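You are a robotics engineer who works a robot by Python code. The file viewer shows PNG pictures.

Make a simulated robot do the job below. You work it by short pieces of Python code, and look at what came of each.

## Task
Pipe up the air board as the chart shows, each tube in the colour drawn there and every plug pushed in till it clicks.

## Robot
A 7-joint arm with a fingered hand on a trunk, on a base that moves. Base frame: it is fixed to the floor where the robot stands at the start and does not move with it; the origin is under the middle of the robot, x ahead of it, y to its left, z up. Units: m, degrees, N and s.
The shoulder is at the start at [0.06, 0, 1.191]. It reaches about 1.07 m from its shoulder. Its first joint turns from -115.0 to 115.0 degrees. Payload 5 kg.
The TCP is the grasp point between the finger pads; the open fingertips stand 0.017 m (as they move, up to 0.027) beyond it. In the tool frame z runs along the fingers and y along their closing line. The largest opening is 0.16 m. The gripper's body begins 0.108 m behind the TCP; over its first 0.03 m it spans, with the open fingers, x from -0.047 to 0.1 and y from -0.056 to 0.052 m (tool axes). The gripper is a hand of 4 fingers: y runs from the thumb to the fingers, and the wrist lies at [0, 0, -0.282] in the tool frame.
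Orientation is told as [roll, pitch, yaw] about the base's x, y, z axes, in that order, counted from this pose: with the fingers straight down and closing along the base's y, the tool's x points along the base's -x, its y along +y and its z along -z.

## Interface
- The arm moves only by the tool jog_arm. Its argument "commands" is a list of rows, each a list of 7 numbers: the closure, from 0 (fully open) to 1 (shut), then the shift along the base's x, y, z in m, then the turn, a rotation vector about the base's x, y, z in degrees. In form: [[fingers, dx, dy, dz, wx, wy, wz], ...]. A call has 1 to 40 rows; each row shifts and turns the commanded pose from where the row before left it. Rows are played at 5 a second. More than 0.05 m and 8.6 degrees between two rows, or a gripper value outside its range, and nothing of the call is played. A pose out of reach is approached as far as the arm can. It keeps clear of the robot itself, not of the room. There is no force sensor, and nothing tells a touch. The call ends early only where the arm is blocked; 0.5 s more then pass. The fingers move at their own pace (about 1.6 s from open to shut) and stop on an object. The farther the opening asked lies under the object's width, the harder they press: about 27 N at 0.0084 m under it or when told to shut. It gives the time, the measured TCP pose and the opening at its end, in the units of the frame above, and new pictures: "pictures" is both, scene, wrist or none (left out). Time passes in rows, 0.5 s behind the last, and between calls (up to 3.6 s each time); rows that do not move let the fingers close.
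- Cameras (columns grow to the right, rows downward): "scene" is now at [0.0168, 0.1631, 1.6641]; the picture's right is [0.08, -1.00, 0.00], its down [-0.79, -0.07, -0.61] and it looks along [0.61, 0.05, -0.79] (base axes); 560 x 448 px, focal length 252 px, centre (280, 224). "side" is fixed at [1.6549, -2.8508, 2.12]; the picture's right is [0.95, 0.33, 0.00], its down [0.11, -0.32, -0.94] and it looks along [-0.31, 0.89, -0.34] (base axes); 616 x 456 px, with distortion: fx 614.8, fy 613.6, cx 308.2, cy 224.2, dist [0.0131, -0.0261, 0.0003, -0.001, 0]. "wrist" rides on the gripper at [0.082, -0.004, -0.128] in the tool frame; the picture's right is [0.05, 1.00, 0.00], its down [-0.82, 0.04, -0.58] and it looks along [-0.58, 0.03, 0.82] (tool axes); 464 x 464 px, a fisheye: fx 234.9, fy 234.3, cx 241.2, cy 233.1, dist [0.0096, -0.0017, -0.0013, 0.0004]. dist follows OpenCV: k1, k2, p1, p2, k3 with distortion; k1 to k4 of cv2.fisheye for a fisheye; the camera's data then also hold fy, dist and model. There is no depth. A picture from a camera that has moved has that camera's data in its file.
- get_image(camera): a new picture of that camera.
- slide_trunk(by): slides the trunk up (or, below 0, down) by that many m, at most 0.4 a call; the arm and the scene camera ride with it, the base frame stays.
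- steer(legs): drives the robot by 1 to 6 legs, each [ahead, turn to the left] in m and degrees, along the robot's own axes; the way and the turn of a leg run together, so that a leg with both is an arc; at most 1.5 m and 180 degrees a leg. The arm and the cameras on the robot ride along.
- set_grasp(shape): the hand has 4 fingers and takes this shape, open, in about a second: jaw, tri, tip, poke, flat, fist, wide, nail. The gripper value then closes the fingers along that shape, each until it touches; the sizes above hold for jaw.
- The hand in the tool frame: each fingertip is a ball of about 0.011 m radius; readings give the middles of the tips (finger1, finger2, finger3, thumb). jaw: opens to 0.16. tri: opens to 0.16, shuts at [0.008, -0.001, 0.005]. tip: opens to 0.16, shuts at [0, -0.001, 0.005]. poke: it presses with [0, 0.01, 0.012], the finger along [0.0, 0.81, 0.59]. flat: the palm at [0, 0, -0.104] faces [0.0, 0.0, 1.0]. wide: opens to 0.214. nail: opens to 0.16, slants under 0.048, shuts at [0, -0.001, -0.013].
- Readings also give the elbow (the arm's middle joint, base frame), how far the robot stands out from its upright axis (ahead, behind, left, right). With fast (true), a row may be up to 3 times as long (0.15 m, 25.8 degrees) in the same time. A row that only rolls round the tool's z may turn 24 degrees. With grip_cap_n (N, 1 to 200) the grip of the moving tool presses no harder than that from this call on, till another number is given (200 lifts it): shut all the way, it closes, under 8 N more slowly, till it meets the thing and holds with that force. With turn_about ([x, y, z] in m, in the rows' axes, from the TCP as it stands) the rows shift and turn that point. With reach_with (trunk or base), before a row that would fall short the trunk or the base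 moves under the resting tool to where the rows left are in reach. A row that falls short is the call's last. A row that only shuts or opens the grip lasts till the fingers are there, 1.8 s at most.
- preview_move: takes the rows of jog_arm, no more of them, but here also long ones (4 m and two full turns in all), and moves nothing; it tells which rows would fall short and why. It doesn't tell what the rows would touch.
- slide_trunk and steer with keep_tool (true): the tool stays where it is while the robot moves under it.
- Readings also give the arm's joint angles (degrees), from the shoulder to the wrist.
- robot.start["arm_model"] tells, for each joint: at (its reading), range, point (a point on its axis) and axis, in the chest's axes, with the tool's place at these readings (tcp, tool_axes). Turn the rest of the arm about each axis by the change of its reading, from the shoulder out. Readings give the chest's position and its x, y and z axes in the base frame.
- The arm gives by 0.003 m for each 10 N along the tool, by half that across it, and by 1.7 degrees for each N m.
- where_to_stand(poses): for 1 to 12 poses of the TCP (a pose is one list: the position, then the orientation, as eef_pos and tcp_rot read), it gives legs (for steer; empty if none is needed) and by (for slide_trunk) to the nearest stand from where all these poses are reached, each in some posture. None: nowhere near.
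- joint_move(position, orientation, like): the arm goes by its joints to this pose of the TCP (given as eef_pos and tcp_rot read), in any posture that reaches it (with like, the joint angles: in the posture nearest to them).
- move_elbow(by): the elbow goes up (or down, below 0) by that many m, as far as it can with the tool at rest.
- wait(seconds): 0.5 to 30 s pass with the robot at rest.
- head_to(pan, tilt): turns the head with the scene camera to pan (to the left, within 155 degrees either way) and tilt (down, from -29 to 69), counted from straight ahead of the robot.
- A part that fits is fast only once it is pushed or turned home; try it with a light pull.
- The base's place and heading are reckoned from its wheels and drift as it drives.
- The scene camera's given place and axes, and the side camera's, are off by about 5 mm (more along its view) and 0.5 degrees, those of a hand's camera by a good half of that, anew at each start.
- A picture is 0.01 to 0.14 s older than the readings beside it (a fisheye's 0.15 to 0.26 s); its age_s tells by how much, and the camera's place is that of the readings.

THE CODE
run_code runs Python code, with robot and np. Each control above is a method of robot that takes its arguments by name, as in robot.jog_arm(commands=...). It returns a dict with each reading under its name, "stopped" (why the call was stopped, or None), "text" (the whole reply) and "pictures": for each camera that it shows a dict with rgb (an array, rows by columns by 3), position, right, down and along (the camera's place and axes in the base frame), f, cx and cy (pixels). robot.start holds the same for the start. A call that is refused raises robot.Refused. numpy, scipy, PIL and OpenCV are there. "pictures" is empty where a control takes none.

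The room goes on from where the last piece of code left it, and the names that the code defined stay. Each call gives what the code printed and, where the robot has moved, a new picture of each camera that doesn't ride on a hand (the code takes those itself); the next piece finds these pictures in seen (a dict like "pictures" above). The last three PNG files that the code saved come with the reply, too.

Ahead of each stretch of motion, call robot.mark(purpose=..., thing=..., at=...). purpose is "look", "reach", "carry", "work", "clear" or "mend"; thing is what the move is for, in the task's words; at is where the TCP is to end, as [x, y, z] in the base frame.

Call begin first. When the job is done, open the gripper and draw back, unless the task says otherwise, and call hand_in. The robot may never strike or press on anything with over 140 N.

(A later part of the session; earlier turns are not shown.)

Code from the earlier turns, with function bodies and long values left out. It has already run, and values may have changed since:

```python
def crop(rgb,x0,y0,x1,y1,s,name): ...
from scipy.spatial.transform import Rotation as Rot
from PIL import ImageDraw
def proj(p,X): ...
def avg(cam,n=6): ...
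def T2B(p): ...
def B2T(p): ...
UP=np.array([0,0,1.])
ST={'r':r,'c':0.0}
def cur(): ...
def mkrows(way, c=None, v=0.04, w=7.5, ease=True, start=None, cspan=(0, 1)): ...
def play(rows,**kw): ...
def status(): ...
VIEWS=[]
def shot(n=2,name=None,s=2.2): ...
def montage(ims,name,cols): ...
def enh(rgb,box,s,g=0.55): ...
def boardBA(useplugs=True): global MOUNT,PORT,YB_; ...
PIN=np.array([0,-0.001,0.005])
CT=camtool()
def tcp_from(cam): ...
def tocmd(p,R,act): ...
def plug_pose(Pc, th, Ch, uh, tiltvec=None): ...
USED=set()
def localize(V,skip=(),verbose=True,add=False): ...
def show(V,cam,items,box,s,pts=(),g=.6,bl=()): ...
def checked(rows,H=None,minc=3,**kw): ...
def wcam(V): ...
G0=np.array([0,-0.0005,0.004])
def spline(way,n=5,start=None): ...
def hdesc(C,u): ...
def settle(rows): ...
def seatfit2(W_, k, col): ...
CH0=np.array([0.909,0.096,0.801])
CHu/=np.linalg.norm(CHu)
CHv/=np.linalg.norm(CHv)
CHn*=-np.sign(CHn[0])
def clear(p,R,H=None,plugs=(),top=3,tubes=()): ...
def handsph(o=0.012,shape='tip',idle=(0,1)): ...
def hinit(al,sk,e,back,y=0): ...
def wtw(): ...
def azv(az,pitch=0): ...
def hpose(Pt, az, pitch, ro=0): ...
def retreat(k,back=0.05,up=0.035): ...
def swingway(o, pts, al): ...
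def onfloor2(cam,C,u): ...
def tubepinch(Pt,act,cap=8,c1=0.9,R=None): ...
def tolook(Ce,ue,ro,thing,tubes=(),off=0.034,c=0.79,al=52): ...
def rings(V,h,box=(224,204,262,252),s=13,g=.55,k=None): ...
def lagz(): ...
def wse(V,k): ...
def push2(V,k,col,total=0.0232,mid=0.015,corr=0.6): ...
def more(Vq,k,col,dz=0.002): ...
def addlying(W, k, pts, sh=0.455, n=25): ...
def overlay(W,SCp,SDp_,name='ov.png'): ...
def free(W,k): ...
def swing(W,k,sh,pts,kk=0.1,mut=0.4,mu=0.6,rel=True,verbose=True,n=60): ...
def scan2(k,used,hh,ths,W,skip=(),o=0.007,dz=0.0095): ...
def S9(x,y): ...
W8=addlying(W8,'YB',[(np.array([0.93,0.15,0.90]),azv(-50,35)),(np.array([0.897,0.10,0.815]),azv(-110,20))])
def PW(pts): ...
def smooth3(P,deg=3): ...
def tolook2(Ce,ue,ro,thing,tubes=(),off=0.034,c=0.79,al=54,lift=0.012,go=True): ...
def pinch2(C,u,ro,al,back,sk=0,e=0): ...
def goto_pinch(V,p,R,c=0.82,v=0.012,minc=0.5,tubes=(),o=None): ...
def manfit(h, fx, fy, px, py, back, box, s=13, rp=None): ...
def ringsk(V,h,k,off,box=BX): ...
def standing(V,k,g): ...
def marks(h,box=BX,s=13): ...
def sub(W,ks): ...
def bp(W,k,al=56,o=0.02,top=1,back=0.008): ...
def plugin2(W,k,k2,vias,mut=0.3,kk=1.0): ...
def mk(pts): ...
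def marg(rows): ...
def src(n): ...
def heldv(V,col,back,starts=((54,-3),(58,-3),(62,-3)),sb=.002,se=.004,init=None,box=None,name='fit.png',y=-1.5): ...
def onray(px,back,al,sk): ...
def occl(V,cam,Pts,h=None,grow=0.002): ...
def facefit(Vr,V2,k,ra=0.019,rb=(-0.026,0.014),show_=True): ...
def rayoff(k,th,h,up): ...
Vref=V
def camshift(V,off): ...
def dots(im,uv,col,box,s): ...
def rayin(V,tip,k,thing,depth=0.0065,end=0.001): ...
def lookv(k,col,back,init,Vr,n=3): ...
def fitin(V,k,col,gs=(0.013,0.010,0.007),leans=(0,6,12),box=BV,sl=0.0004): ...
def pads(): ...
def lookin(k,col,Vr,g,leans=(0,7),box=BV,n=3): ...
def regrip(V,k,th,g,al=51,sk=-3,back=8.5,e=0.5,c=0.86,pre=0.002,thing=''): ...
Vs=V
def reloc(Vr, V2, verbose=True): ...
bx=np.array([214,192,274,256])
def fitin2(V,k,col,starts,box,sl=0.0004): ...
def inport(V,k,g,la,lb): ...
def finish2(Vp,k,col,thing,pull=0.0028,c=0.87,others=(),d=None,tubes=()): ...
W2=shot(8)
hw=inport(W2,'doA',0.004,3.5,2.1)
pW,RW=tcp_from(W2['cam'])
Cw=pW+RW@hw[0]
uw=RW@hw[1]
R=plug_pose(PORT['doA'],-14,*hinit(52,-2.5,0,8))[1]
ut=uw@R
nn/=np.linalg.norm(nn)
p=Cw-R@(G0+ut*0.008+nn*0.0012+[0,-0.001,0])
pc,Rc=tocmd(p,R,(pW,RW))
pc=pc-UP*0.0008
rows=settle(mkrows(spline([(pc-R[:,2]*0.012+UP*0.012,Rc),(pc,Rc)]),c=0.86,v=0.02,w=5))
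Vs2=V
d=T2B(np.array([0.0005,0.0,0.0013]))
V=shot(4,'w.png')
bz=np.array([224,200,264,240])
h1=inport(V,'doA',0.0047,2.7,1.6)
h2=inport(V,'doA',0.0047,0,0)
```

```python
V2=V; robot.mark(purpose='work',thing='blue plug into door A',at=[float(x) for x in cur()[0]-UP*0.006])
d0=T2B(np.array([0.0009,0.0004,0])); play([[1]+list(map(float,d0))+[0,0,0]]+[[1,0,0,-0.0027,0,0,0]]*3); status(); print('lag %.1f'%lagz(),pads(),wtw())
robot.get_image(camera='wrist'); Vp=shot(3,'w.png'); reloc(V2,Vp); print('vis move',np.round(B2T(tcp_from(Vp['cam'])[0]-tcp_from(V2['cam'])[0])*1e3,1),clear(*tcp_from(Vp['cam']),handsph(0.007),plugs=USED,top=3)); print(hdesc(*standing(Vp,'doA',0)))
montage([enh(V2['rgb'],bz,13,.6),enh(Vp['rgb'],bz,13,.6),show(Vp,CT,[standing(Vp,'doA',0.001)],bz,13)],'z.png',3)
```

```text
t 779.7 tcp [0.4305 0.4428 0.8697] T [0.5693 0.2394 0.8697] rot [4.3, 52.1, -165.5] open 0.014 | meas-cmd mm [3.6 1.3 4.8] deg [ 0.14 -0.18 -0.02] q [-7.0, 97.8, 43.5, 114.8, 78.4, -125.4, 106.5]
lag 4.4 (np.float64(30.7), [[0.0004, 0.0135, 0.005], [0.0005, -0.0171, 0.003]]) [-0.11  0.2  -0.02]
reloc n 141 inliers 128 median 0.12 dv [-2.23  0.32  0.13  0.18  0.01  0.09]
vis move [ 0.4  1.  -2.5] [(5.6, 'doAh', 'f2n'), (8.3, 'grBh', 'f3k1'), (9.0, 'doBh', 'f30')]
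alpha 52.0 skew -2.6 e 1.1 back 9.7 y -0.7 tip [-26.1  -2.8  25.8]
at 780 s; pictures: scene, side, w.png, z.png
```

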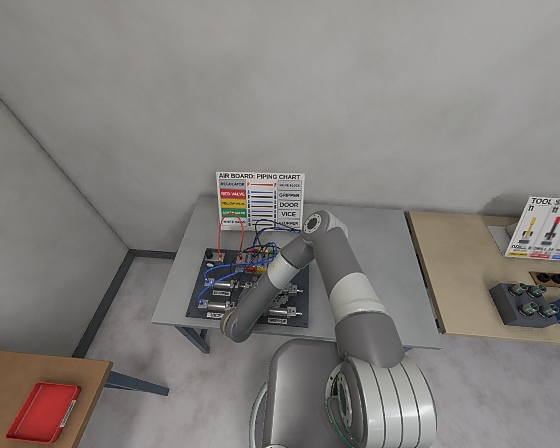

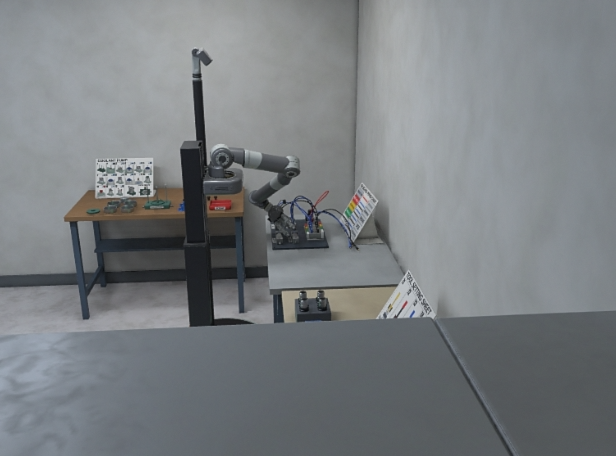

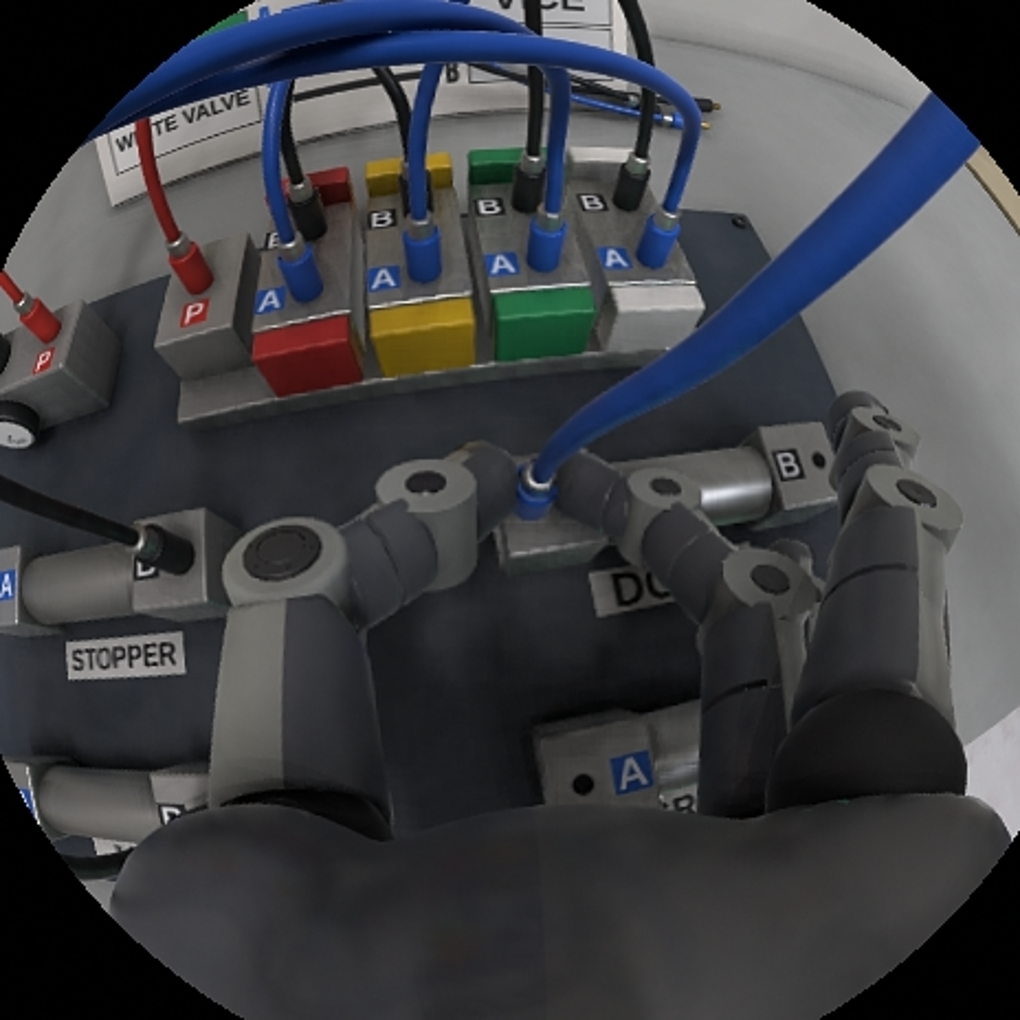

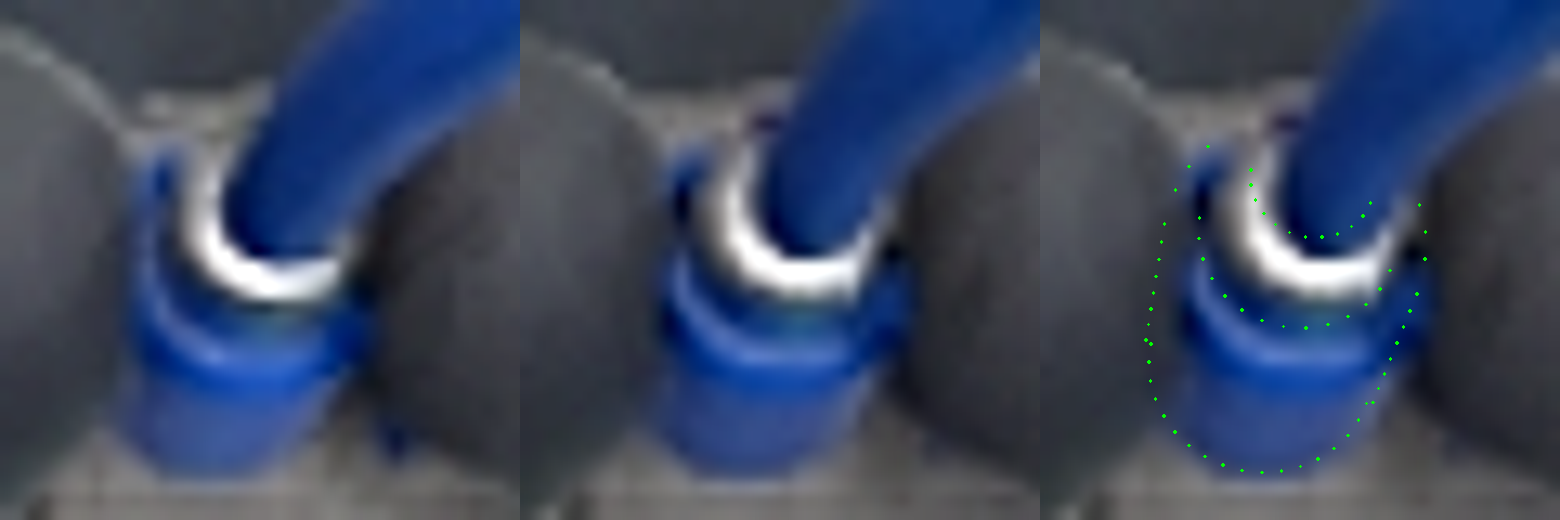

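```python
V3=Vp; d0=T2B(np.array([0.0006,0.0001,0])); play([[1]+list(map(float,d0-UP*0.002))+[0,0,0]]+[[1,0,0,-0.002,0,0,0]]*2); status(); print('lag %.1f'%lagz(),pads(),wtw())
robot.get_image(camera='wrist'); Vp=shot(3,'w.png'); reloc(V2,Vp); print('vis move',np.round(B2T(tcp_from(Vp['cam'])[0]-tcp_from(V2['cam'])[0])*1e3,1),clear(*tcp_from(Vp['cam']),handsph(0.007),plugs=USED,top=3)); print(hdesc(*standing(Vp,'doA',0)))
montage([enh(V3['rgb'],bz,13,.6),enh(Vp['rgb'],bz,13,.6),show(Vp,CT,[standing(Vp,'doA',0.0)],bz,13)],'z.png',3)
```

```text
t 780.4 tcp [0.4296 0.443  0.8666] T [0.5685 0.2399 0.8666] rot [4.2, 52.1, -165.4] open 0.0141 | meas-cmd mm [2.2 1.2 7.7] deg [ 0.2  -0.16  0.16] q [-7.1, 98.1, 43.3, 114.3, 77.8, -124.9, 106.2]
lag 7.3 (np.float64(30.7), [[0.0004, 0.0135, 0.005], [0.0005, -0.0171, 0.003]]) [-0.18  0.19  0.16]
reloc n 138 inliers 110 median 0.16 dv [ 0.29  1.13  1.56  0.36 -0.18 -0.05]
vis move [ 1.2  0.9 -6.6] [(1.5, 'doAh', 'f2n'), (5.0, 'grBh', 'f3k1'), (5.5, 'dobar', 'f2n')]
alpha 52.0 skew -2.6 e 0.3 back 5.6 y -0.7 tip [-23.3  -2.5  22.7]
at 780 s; pictures: scene, side, w.png, z.png
```

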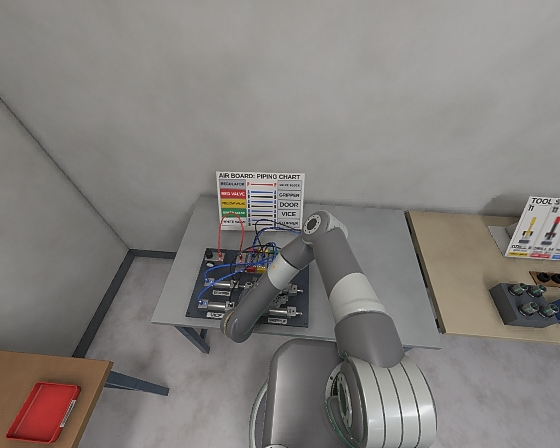

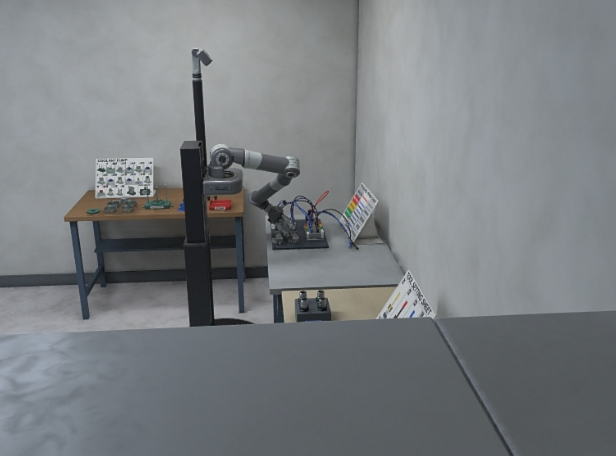

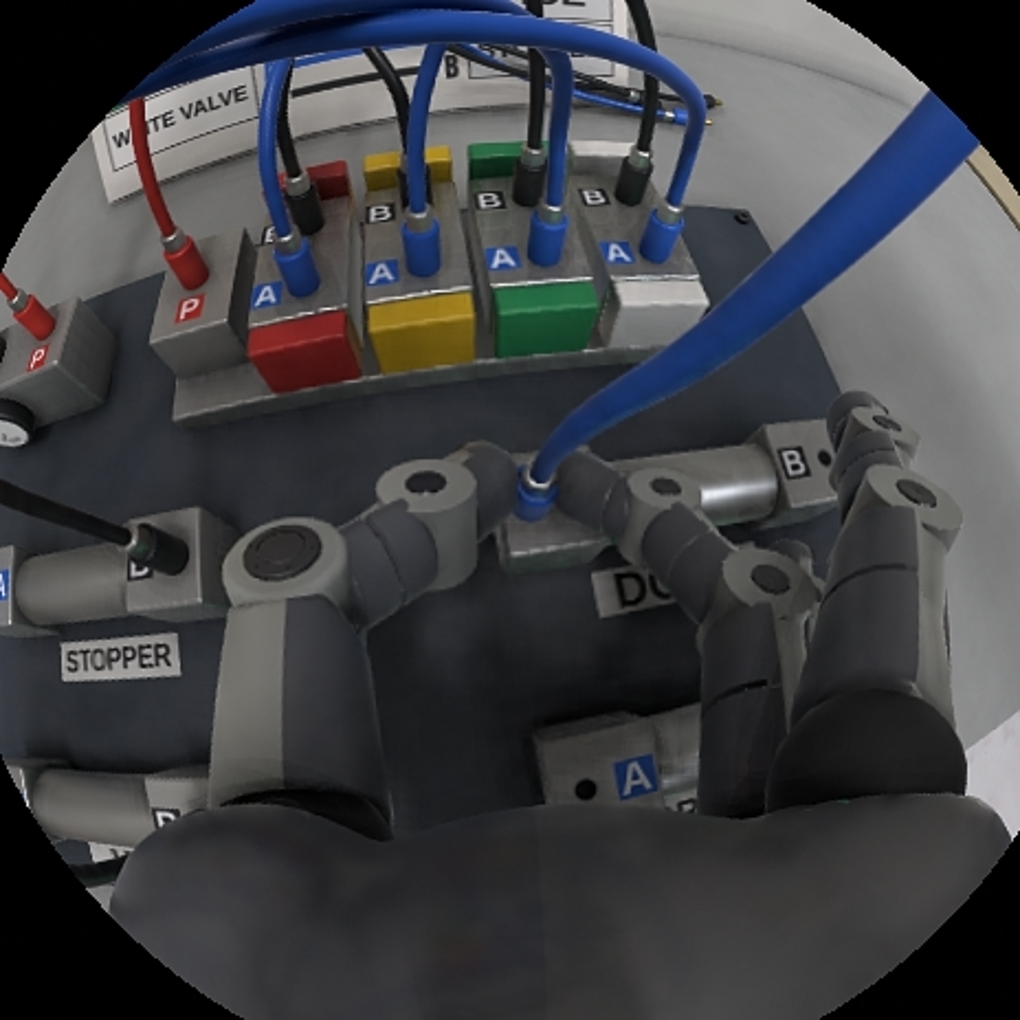

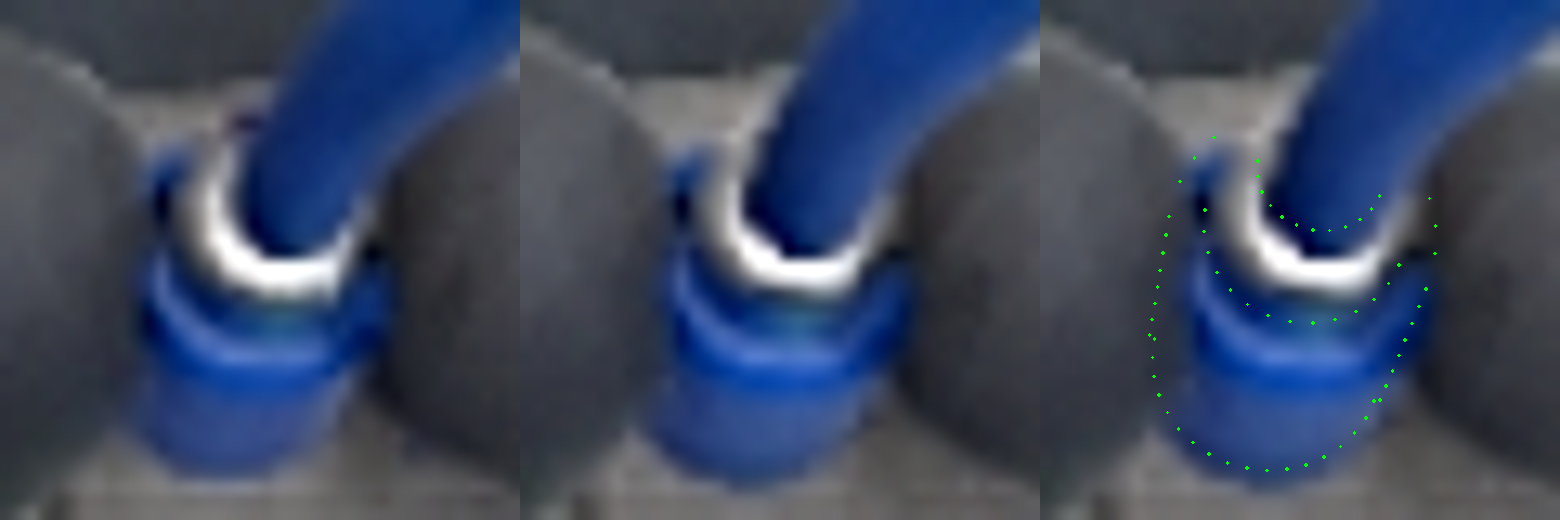

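```python
V4=Vp; z0=cur()[0][2]; play([[1,0,0,-0.0018,0,0,0]]); status(); print('lag %.1f'%lagz(),pads(),wtw())
robot.get_image(camera='wrist'); Vp=shot(3); reloc(V4,Vp); print('enc move %.1f'%((cur()[0][2]-z0)*1e3),'vis move',np.round(B2T(tcp_from(Vp['cam'])[0]-tcp_from(V4['cam'])[0])*1e3,1),clear(*tcp_from(Vp['cam']),handsph(0.007),plugs=USED,top=2))
montage([enh(V4['rgb'],bz,13,.6),enh(Vp['rgb'],bz,13,.6)],'z.png',2)
```

```text
t 780.8 tcp [0.4297 0.4433 0.8662] T [0.5688 0.2402 0.8662] rot [4.2, 52.3, -165.5] open 0.014 | meas-cmd mm [2.3 1.5 9.1] deg [ 0.25 -0.36  0.06] q [-7.2, 98.2, 43.2, 114.1, 77.7, -124.9, 106.3]
lag 8.7 (np.float64(29.3), [[0.0004, 0.0135, 0.005], [-0.0003, -0.0156, 0.0014]]) [-0.2   0.39  0.06]
reloc n 143 inliers 140 median 0.07 dv [-0.8   0.41  1.08  0.31 -0.05 -0.12]
enc move -0.4 vis move [-0.   0.1 -0.2] [(1.3, 'doAh', 'f2n'), (4.7, 'grBh', 'f3k1')]
at 781 s; pictures: scene, side, z.png
```

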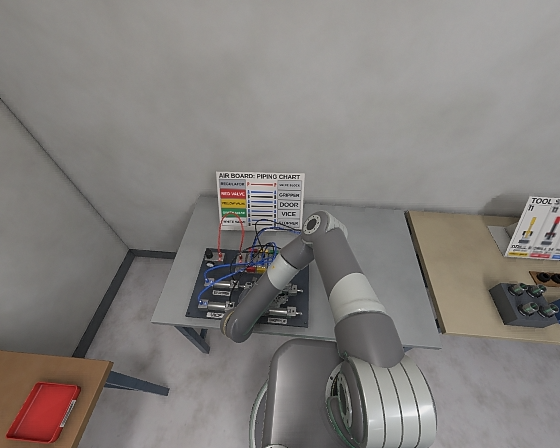

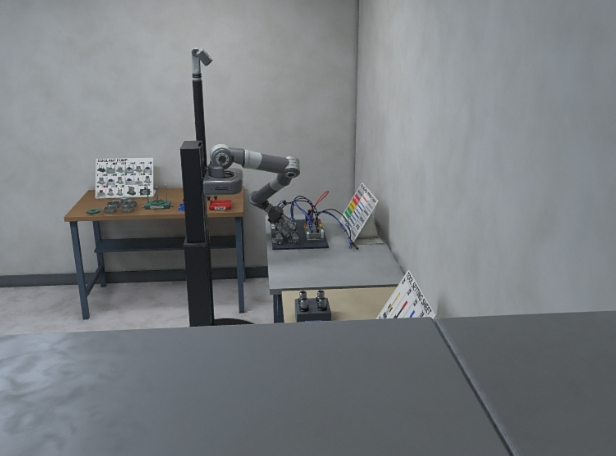

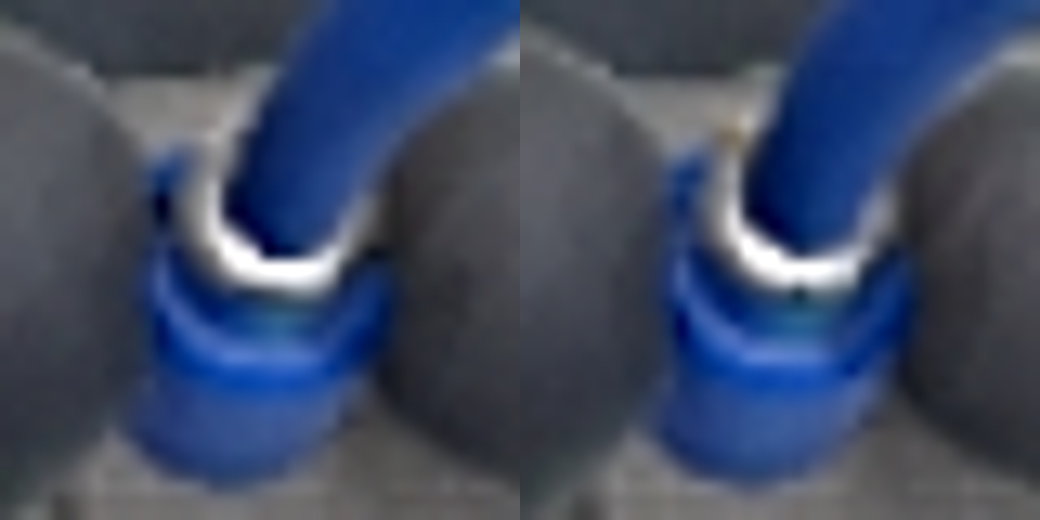

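```python
d=retreat('doA'); ST['l0']=0.0003
W_=finish2(Vp,'doA','b','blue plug in door A',others=[('YA','b'),('GA','b')],d=d)
if 'doA' in USED:
    off=facefit(Vref,{**W_,'h':standing(W_,'doA',0.001)},'doA',show_=False); camshift(W_,off); seatfit2(W_,'doA','b')
    c=proj(W_['cam'],PORT['doA']); bz2=np.array([c[0]-13,c[1]-19,c[0]+19,c[1]+13]).astype(int); c2=proj(W2['cam'],PORT['doA']); bz1=np.array([c2[0]-13,c2[1]-19,c2[0]+19,c2[1]+13]).astype(int)
    montage([show(W2,CT,[inport(W2,'doA',0,0,0)],bz1,16),show(W_,CT,[inport(W_,'doA',0,0,0)],bz2,16)],'z.png',2)
```

```text
retreat (2.5, 'plug doA', 'th0')
reloc n 140 inliers 135 median 0.14 dv [-0.7   0.51 -0.25  0.02  0.02 -0.06]
PULL rise enc 1.3 vis 0.7 lag -1.5
((7.6, 'plug doA', 'th0'), 0) every row is in reach
t 783.8 tcp [0.391  0.4365 0.9362] T [0.5305 0.249  0.9362] rot [4.3, 51.6, -165.5] open 0.0195 | meas-cmd mm [2.6 1.  1.8] deg [ 0.02  0.3  -0.02] q [-10.5, 90.6, 47.6, 124.2, 93.2, -133.2, 116.3]
loc {'doB': [0.1, 0.0], 'grA': [-0.1, 0.1]} dv [-2.2  -0.06  0.21  0.18 -0.   -0.07]
doA gap -0.6 lean [-0.6 -2. ] cost 412
YA gap 1.0 lean [ 0.8 -0.6] cost 352
GA gap -0.0 lean [-0.5 -0.5] cost 341
face shift (a,b) mm [ 0.27 -0.26] gain 1.01 rms 1.22 n 3657
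doA gap -1.2 lean [-0.4 -1.4] cost 427
at 784 s; pictures: scene, side, w.png, seat.png, z.png
```

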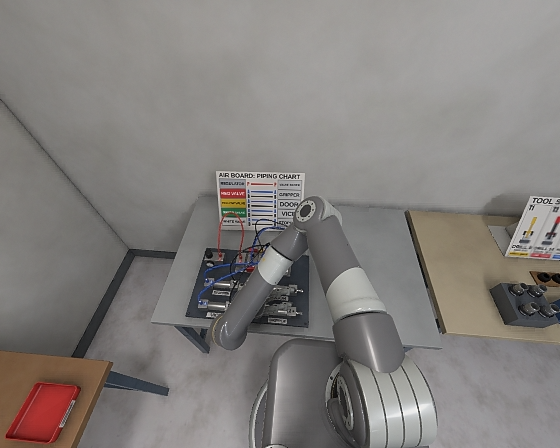

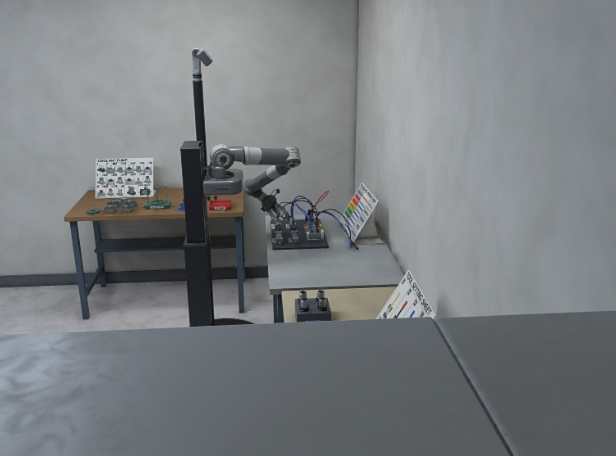

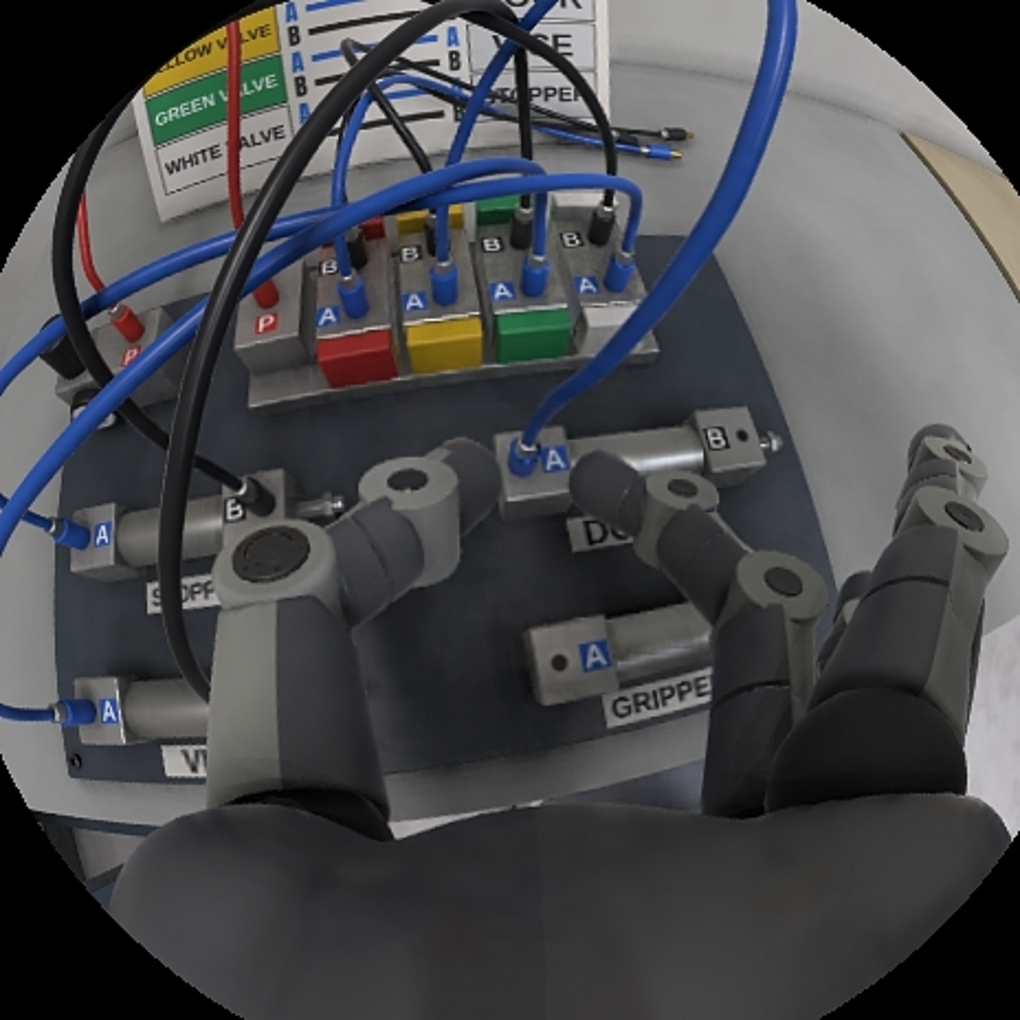

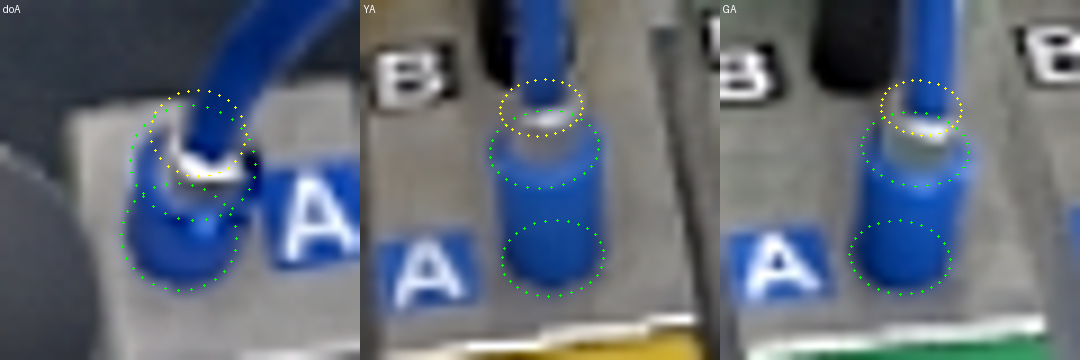

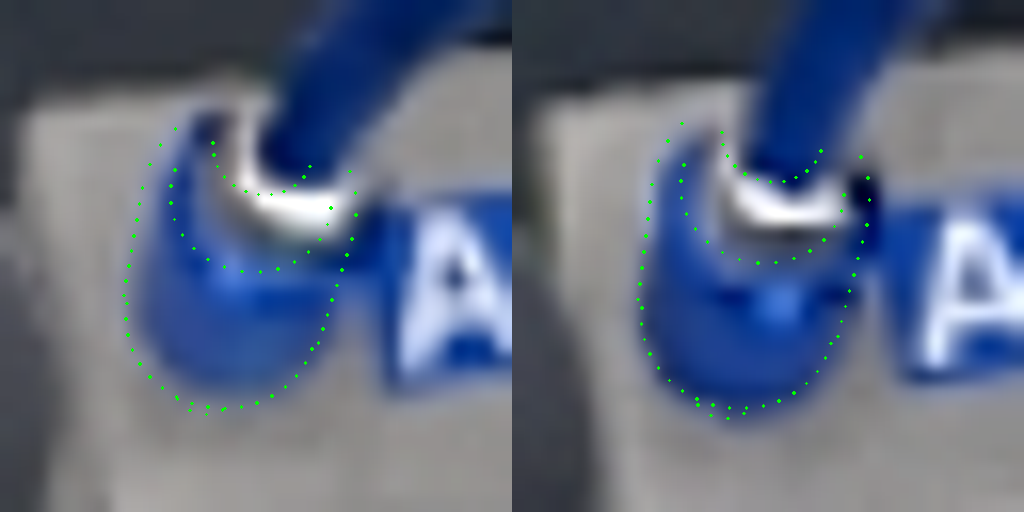

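```python
Wlast=W_
print(W8.T.keys(), CH0,CHu,CHv,CHn)
for k in ('YB','RA','RB'): print(k,np.round(W8.X(k)[::2],3).tolist())
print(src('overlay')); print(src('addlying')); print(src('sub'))
S_=avg('scene',6); crop(S_['rgb'],225,195,345,275,9,'sc.png'); crop(W_['rgb'],140,0,340,120,6,'z.png')
```

```text
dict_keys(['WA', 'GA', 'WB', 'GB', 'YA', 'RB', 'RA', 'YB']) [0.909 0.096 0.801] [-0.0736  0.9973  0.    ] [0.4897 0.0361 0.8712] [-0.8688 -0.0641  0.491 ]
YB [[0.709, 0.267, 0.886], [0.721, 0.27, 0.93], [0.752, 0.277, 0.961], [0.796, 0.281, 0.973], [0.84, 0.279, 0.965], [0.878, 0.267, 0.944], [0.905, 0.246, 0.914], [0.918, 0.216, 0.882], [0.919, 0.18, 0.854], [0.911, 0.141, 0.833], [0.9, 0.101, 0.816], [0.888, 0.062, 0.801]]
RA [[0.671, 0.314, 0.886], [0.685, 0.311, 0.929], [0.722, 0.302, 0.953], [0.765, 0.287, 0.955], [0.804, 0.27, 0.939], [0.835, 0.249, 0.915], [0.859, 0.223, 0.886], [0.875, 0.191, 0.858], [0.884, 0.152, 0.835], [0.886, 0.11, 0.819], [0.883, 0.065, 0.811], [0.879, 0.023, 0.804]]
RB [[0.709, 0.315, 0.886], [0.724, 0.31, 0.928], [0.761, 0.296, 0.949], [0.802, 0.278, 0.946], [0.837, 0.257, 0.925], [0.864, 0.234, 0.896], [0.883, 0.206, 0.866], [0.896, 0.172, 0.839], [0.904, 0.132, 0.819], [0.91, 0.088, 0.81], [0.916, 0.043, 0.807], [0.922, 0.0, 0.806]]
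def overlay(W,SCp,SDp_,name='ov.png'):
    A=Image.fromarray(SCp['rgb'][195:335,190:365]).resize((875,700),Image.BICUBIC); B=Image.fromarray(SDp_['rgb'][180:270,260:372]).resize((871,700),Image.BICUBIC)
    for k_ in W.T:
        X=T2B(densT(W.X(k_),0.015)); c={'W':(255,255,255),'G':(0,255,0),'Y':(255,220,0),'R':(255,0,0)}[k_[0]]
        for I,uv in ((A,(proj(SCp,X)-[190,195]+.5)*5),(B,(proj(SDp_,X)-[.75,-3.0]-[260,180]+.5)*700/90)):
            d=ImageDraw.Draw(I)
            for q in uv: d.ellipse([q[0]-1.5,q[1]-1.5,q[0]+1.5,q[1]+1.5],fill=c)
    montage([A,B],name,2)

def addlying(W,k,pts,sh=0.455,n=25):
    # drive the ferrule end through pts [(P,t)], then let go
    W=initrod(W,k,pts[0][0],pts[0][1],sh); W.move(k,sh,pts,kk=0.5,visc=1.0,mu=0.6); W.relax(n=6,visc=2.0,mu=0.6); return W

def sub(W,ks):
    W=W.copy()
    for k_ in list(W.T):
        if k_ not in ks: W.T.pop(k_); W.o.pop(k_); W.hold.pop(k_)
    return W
at 784 s; pictures: sc.png, z.png
```

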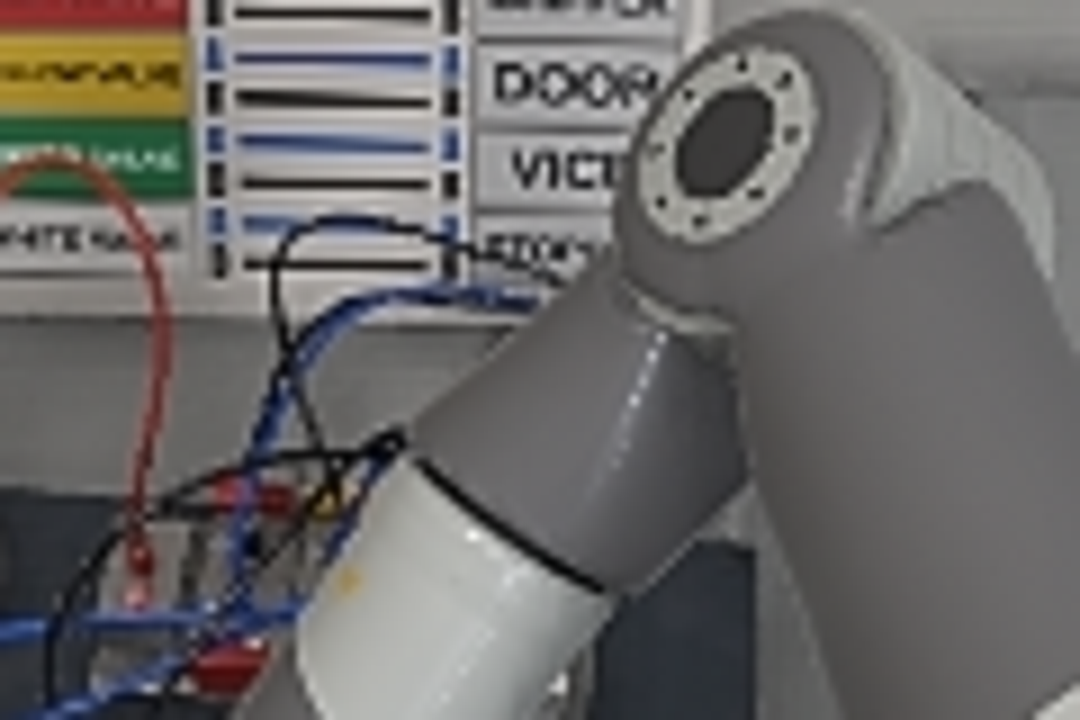

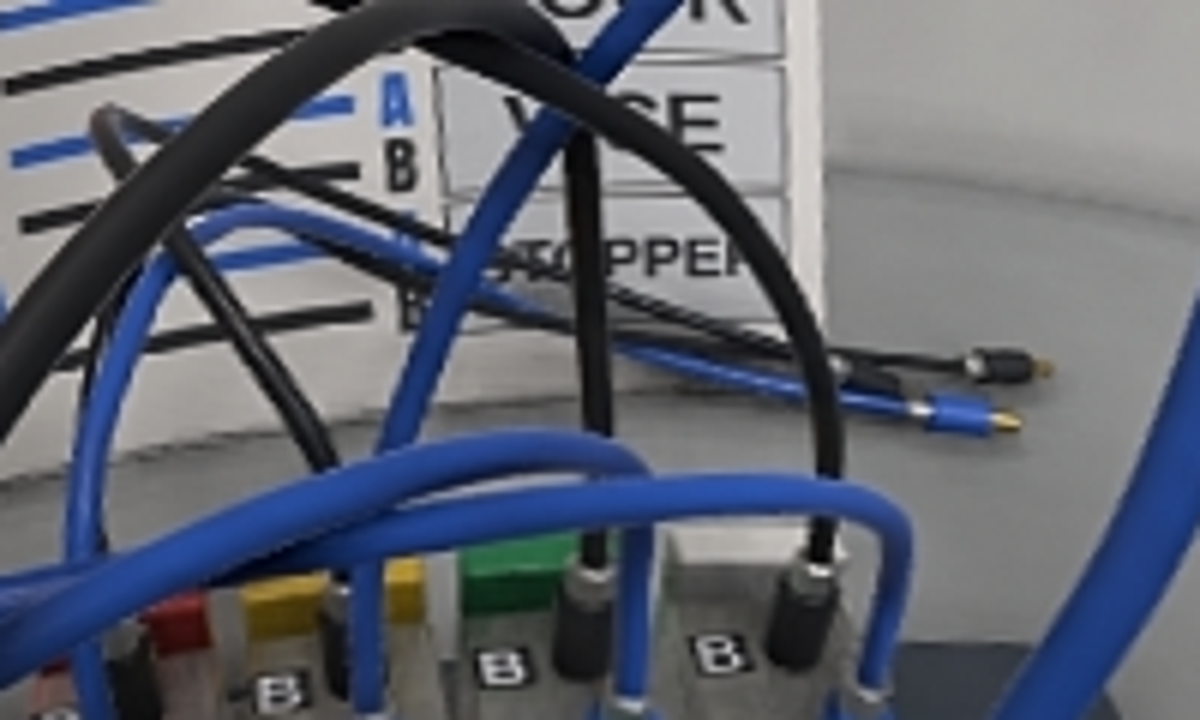

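```python
near=[(i,np.round(B2T(wcam(V_)['position']),3),V_) for i,V_ in enumerate(VIEWS) if i>len(VIEWS)-130]
tgt=T2B(np.array([0.9,0.11,0.825])); out=[]
for i,c,V_ in near:
    cam=wcam(V_); uv=proj(cam,tgt); dd=np.linalg.norm(tgt-cam['position'])
    if np.hypot(uv[0]-241,uv[1]-233)<250 and uv.min()>5 and uv[0]<460 and uv[1]<340 and (tgt-cam['position'])@cam['along']>0: out.append((round(dd,3),i,c.tolist(),np.round(uv).tolist()))
for o in sorted(out)[:12]: print(o)
print(len(VIEWS))
for s in (0.022,0.04,0.07):
  P=np.array([0.8995,0.097,0.822])-azv(-87,26)*s
  for al in (62,80):
    for ro in (25,30,35,40,45,50):
        p,R=hpose(P,-87,26+al,0); R=Rot.from_rotvec(T2B(azv(-87,26))*np.radians(ro)).as_matrix()@R; p=T2B(P)-R@PIN
        print(s,al,ro,clear(p,R,handsph(0.016),top=2),'wd %.2f'%np.linalg.norm(B2T(p-R[:,2]*0.282)-[0.174,-0.016,1.374]))
```

```text
(np.float64(0.147), 275, [0.861, 0.126, 0.966], [317.0, 113.0])
(np.float64(0.223), 274, [0.83, 0.098, 1.036], [309.0, 76.0])
(np.float64(0.278), 273, [0.78, 0.085, 1.074], [355.0, 45.0])
(np.float64(0.287), 236, [0.768, 0.028, 1.066], [388.0, 47.0])
(np.float64(0.354), 201, [0.612, 0.18, 1.019], [304.0, 95.0])
(np.float64(0.354), 202, [0.614, 0.179, 1.022], [303.0, 94.0])
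(np.float64(0.358), 200, [0.613, 0.179, 1.028], [303.0, 97.0])
(np.float64(0.362), 199, [0.614, 0.18, 1.035], [302.0, 101.0])
(np.float64(0.368), 188, [0.609, 0.225, 1.018], [335.0, 106.0])
(np.float64(0.368), 189, [0.611, 0.226, 1.02], [336.0, 106.0])
(np.float64(0.369), 198, [0.612, 0.177, 1.046], [298.0, 108.0])
(np.float64(0.372), 187, [0.61, 0.226, 1.028], [333.0, 110.0])
315
0.022 62 25 [(-44.4, 'chart', 'f10'), (7.9, 'table', 'thn')] wd 0.69
0.022 62 30 [(-40.4, 'chart', 'f10'), (6.6, 'table', 'thn')] wd 0.68
0.022 62 35 [(-36.7, 'chart', 'f10'), (5.5, 'table', 'thn')] wd 0.67
0.022 62 40 [(-32.9, 'chart', 'f10'), (4.5, 'table', 'thn')] wd 0.66
0.022 62 45 [(-25.5, 'chart', 'f10'), (3.6, 'table', 'thn')] wd 0.65
0.022 62 50 [(-17.8, 'chart', 'f10'), (3.0, 'table', 'thn')] wd 0.65
0.022 80 25 [(-42.5, 'chart', 'f10'), (7.1, 'table', 'thn')] wd 0.68
0.022 80 30 [(-38.6, 'chart', 'f10'), (6.0, 'table', 'thn')] wd 0.66
0.022 80 35 [(-31.6, 'chart', 'f10'), (4.9, 'table', 'thn')] wd 0.65
0.022 80 40 [(-24.2, 'chart', 'f10'), (4.1, 'table', 'thn')] wd 0.64
0.022 80 45 [(-16.6, 'chart', 'f10'), (3.4, 'table', 'thn')] wd 0.63
0.022 80 50 [(-8.7, 'chart', 'f10'), (2.9, 'table', 'thn')] wd 0.63
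0.04 62 25 [(-50.9, 'chart', 'f10'), (15.8, 'table', 'thn')] wd 0.69
0.04 62 30 [(-43.1, 'chart', 'f1n'), (14.5, 'table', 'thn')] wd 0.68
0.04 62 35 [(-37.1, 'chart', 'f1n'), (13.3, 'table', 'thn')] wd 0.67
0.04 62 40 [(-29.3, 'chart', 'f10'), (12.4, 'table', 'thn')] wd 0.66
0.04 62 45 [(-21.9, 'chart', 'f10'), (11.5, 'table', 'thn')] wd 0.65
0.04 62 50 [(-14.2, 'chart', 'f10'), (10.9, 'table', 'thn')] wd 0.65
0.04 80 25 [(-43.9, 'chart', 'f1n'), (15.0, 'table', 'thn')] wd 0.68
0.04 80 30 [(-36.6, 'chart', 'f1n'), (13.8, 'table', 'thn')] wd 0.66
0.04 80 35 [(-28.9, 'chart', 'f1n'), (12.8, 'table', 'thn')] wd 0.65
0.04 80 40 [(-20.7, 'chart', 'f1n'), (12.0, 'table', 'thn')] wd 0.64
0.04 80 45 [(-13.0, 'chart', 'f10'), (11.3, 'table', 'thn')] wd 0.63
0.04 80 50 [(-5.1, 'chart', 'f10'), (10.8, 'table', 'thn')] wd 0.63
0.07 62 25 [(-45.3, 'chart', 'f1n'), (28.9, 'table', 'thn')] wd 0.69
0.07 62 30 [(-38.5, 'chart', 'f1n'), (27.6, 'table', 'thn')] wd 0.68
0.07 62 35 [(-31.1, 'chart', 'f1n'), (26.5, 'table', 'thn')] wd 0.67
0.07 62 40 [(-23.4, 'chart', 'f10'), (25.5, 'table', 'thn')] wd 0.66
0.07 62 45 [(-16.0, 'chart', 'f10'), (24.7, 'table', 'thn')] wd 0.65
0.07 62 50 [(-8.3, 'chart', 'f10'), (24.0, 'table', 'thn')] wd 0.65
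0.07 80 25 [(-37.9, 'chart', 'f1n'), (28.2, 'table', 'thn')] wd 0.67
0.07 80 30 [(-30.7, 'chart', 'f1n'), (27.0, 'table', 'thn')] wd 0.66
0.07 80 35 [(-22.9, 'chart', 'f1n'), (26.0, 'table', 'thn')] wd 0.64
0.07 80 40 [(-17.0, 'chart', 'f30'), (25.1, 'table', 'thn')] wd 0.63
0.07 80 45 [(-9.1, 'chart', 'f30'), (24.4, 'table', 'thn')] wd 0.63
0.07 80 50 [(-0.9, 'chart', 'f30'), (24.0, 'table', 'thn')] wd 0.62
at 784 s; pictures: none, as the robot has not moved
```

```python
montage([enh(VIEWS[i]['rgb'],np.array([0,0,464,380]),1.8,.8) for i in (273,274,275,276)],'z.png',2)
for i in (273,274,275,276,277): print(i,np.round(B2T(VIEWS[i]['eef'][0]),3),np.round(B2T(VIEWS[i]['eef'][1].T),2).tolist(),VIEWS[i]['q'])
```

```text
Traceback (most recent call last):
  File "code550", line 1, in <module>
    montage([enh(VIEWS[i]['rgb'],np.array([0,0,464,380]),1.8,.8) for i in (273,274,275,276)],'z.png',2)
             ~~~^^^^^^^^^^^^^^^^^^^^^^^^^^^^^^^^^^^^^^^^^^^^^^^^
  File "code19", line 4, in enh
    return Image.fromarray(a).resize((a.shape[1]*s,a.shape[0]*s),Image.BICUBIC)
           ~~~~~~~~~~~~~~~~~~~~~~~~~^^^^^^^^^^^^^^^^^^^^^^^^^^^^^^^^^^^^^^^^^^^
TypeError: 'float' object cannot be interpreted as an integer
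at 784 s; pictures: none, as the robot has not moved
```

```python
montage([enh(VIEWS[i]['rgb'],np.array([0,0,464,380]),2,.8) for i in (273,274,275,276)],'z.png',2)
for i in (273,274,275,276,277): print(i,np.round(B2T(VIEWS[i]['eef'][0]),3),np.round(B2T(VIEWS[i]['eef'][1].T),2).tolist(),VIEWS[i]['q'])
```

```text
273 [ 0.766 -0.005  0.95 ] [[0.21, 0.98, -0.07], [0.98, -0.21, -0.0], [-0.02, -0.07, -1.0]] [31.3, 74.0, 50.9, 88.4, 126.9, -66.5, -104.2]
274 [0.844 0.012 0.911] [[-0.01, 1.0, -0.03], [1.0, 0.01, 0.05], [0.05, -0.03, -1.0]] [26.3, 84.3, 53.7, 71.5, 123.6, -66.8, -122.5]
275 [0.86  0.038 0.841] [[0.02, 1.0, -0.04], [1.0, -0.02, -0.04], [-0.04, -0.04, -1.0]] [15.8, 96.2, 54.7, 48.5, 130.2, -74.3, -128.6]
276 [0.656 0.004 0.985] [[0.47, 0.88, -0.04], [0.88, -0.47, -0.0], [-0.02, -0.03, -1.0]] [37.3, 60.7, 49.4, 112.7, 123.5, -54.6, -81.0]
277 [0.466 0.213 0.891] [[0.96, -0.14, 0.23], [-0.17, -0.98, 0.11], [0.21, -0.15, -0.97]] [-0.1, 75.5, 46.2, 128.2, 88.1, -72.0, 70.9]
at 784 s; pictures: z.png
```

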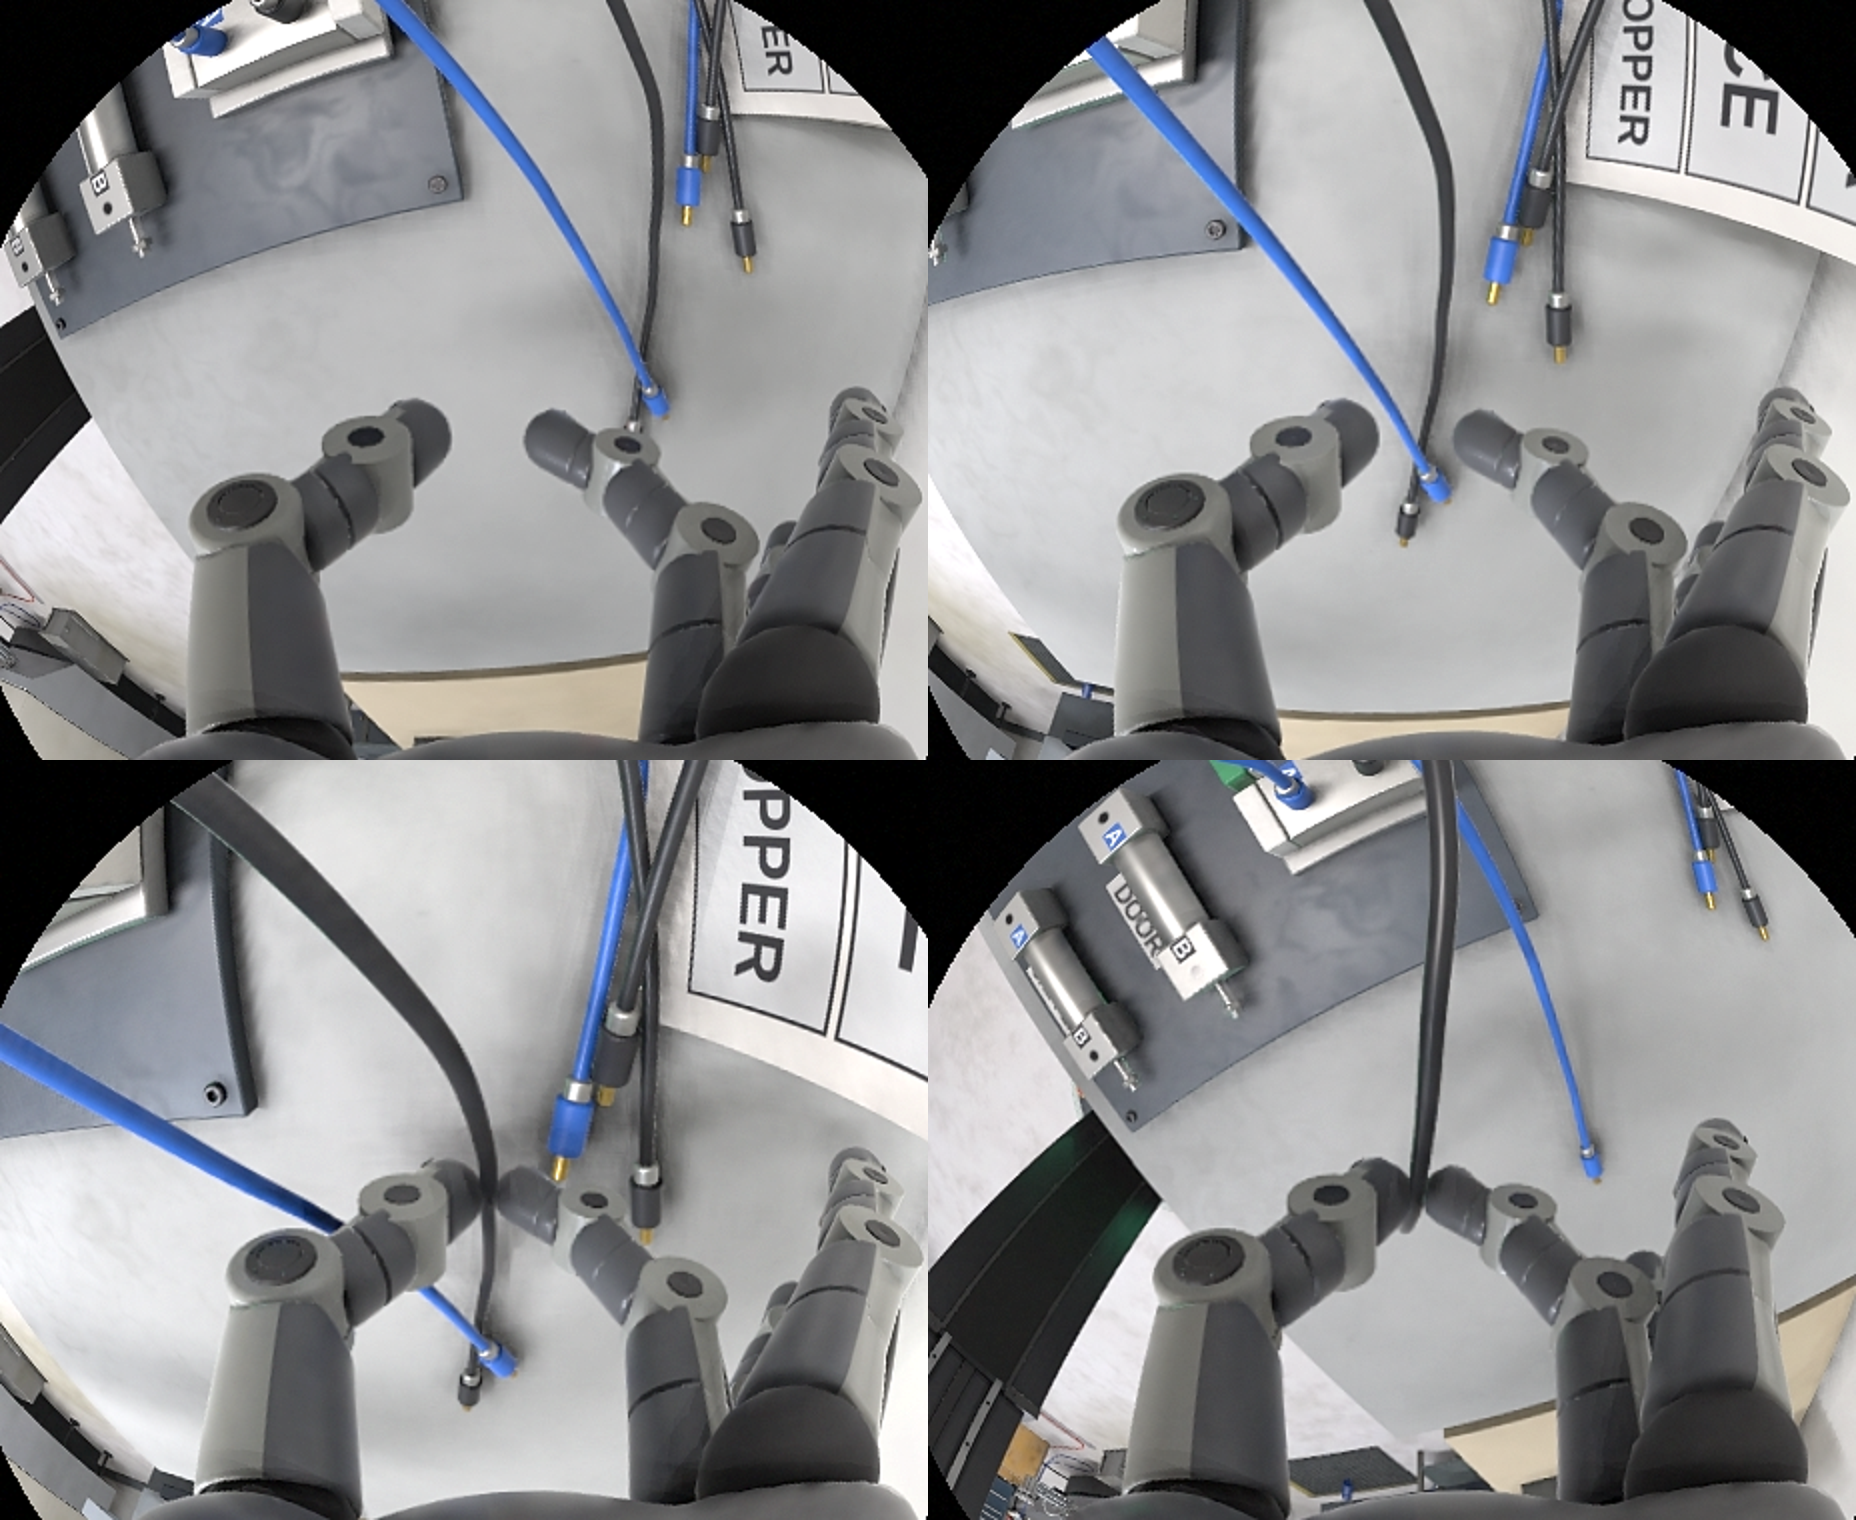

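```python
SCt=S_
def gridcrop(V,box,s,step=10):
    im=enh(V['rgb'],np.array(box),s,.7); d=ImageDraw.Draw(im)
    for x in range(int(np.ceil(box[0]/step))*step,box[2],step): d.line([((x-box[0]+.5)*s,0),((x-box[0]+.5)*s,6)],fill=(255,0,0)); d.text(((x-box[0]+.5)*s+2,6),str(x),fill=(255,0,0))
    for y in range(int(np.ceil(box[1]/step))*step,box[3],step): d.line([(0,(y-box[1]+.5)*s),(6,(y-box[1]+.5)*s)],fill=(255,0,0)); d.text((8,(y-box[1]+.5)*s-5),str(y),fill=(255,0,0))
    return im
montage([gridcrop(VIEWS[273],(320,0,400,150),6),gridcrop(VIEWS[274],(270,0,350,190),5),gridcrop(VIEWS[275],(265,0,365,250),4)],'z.png',3)
gridcrop(Vref,(130,50,310,140),8).save('a.png'); gridcrop(Wlast,(140,0,330,110),8).save('b.png')
```

```text
at 784 s; pictures: z.png, a.png, b.png
```

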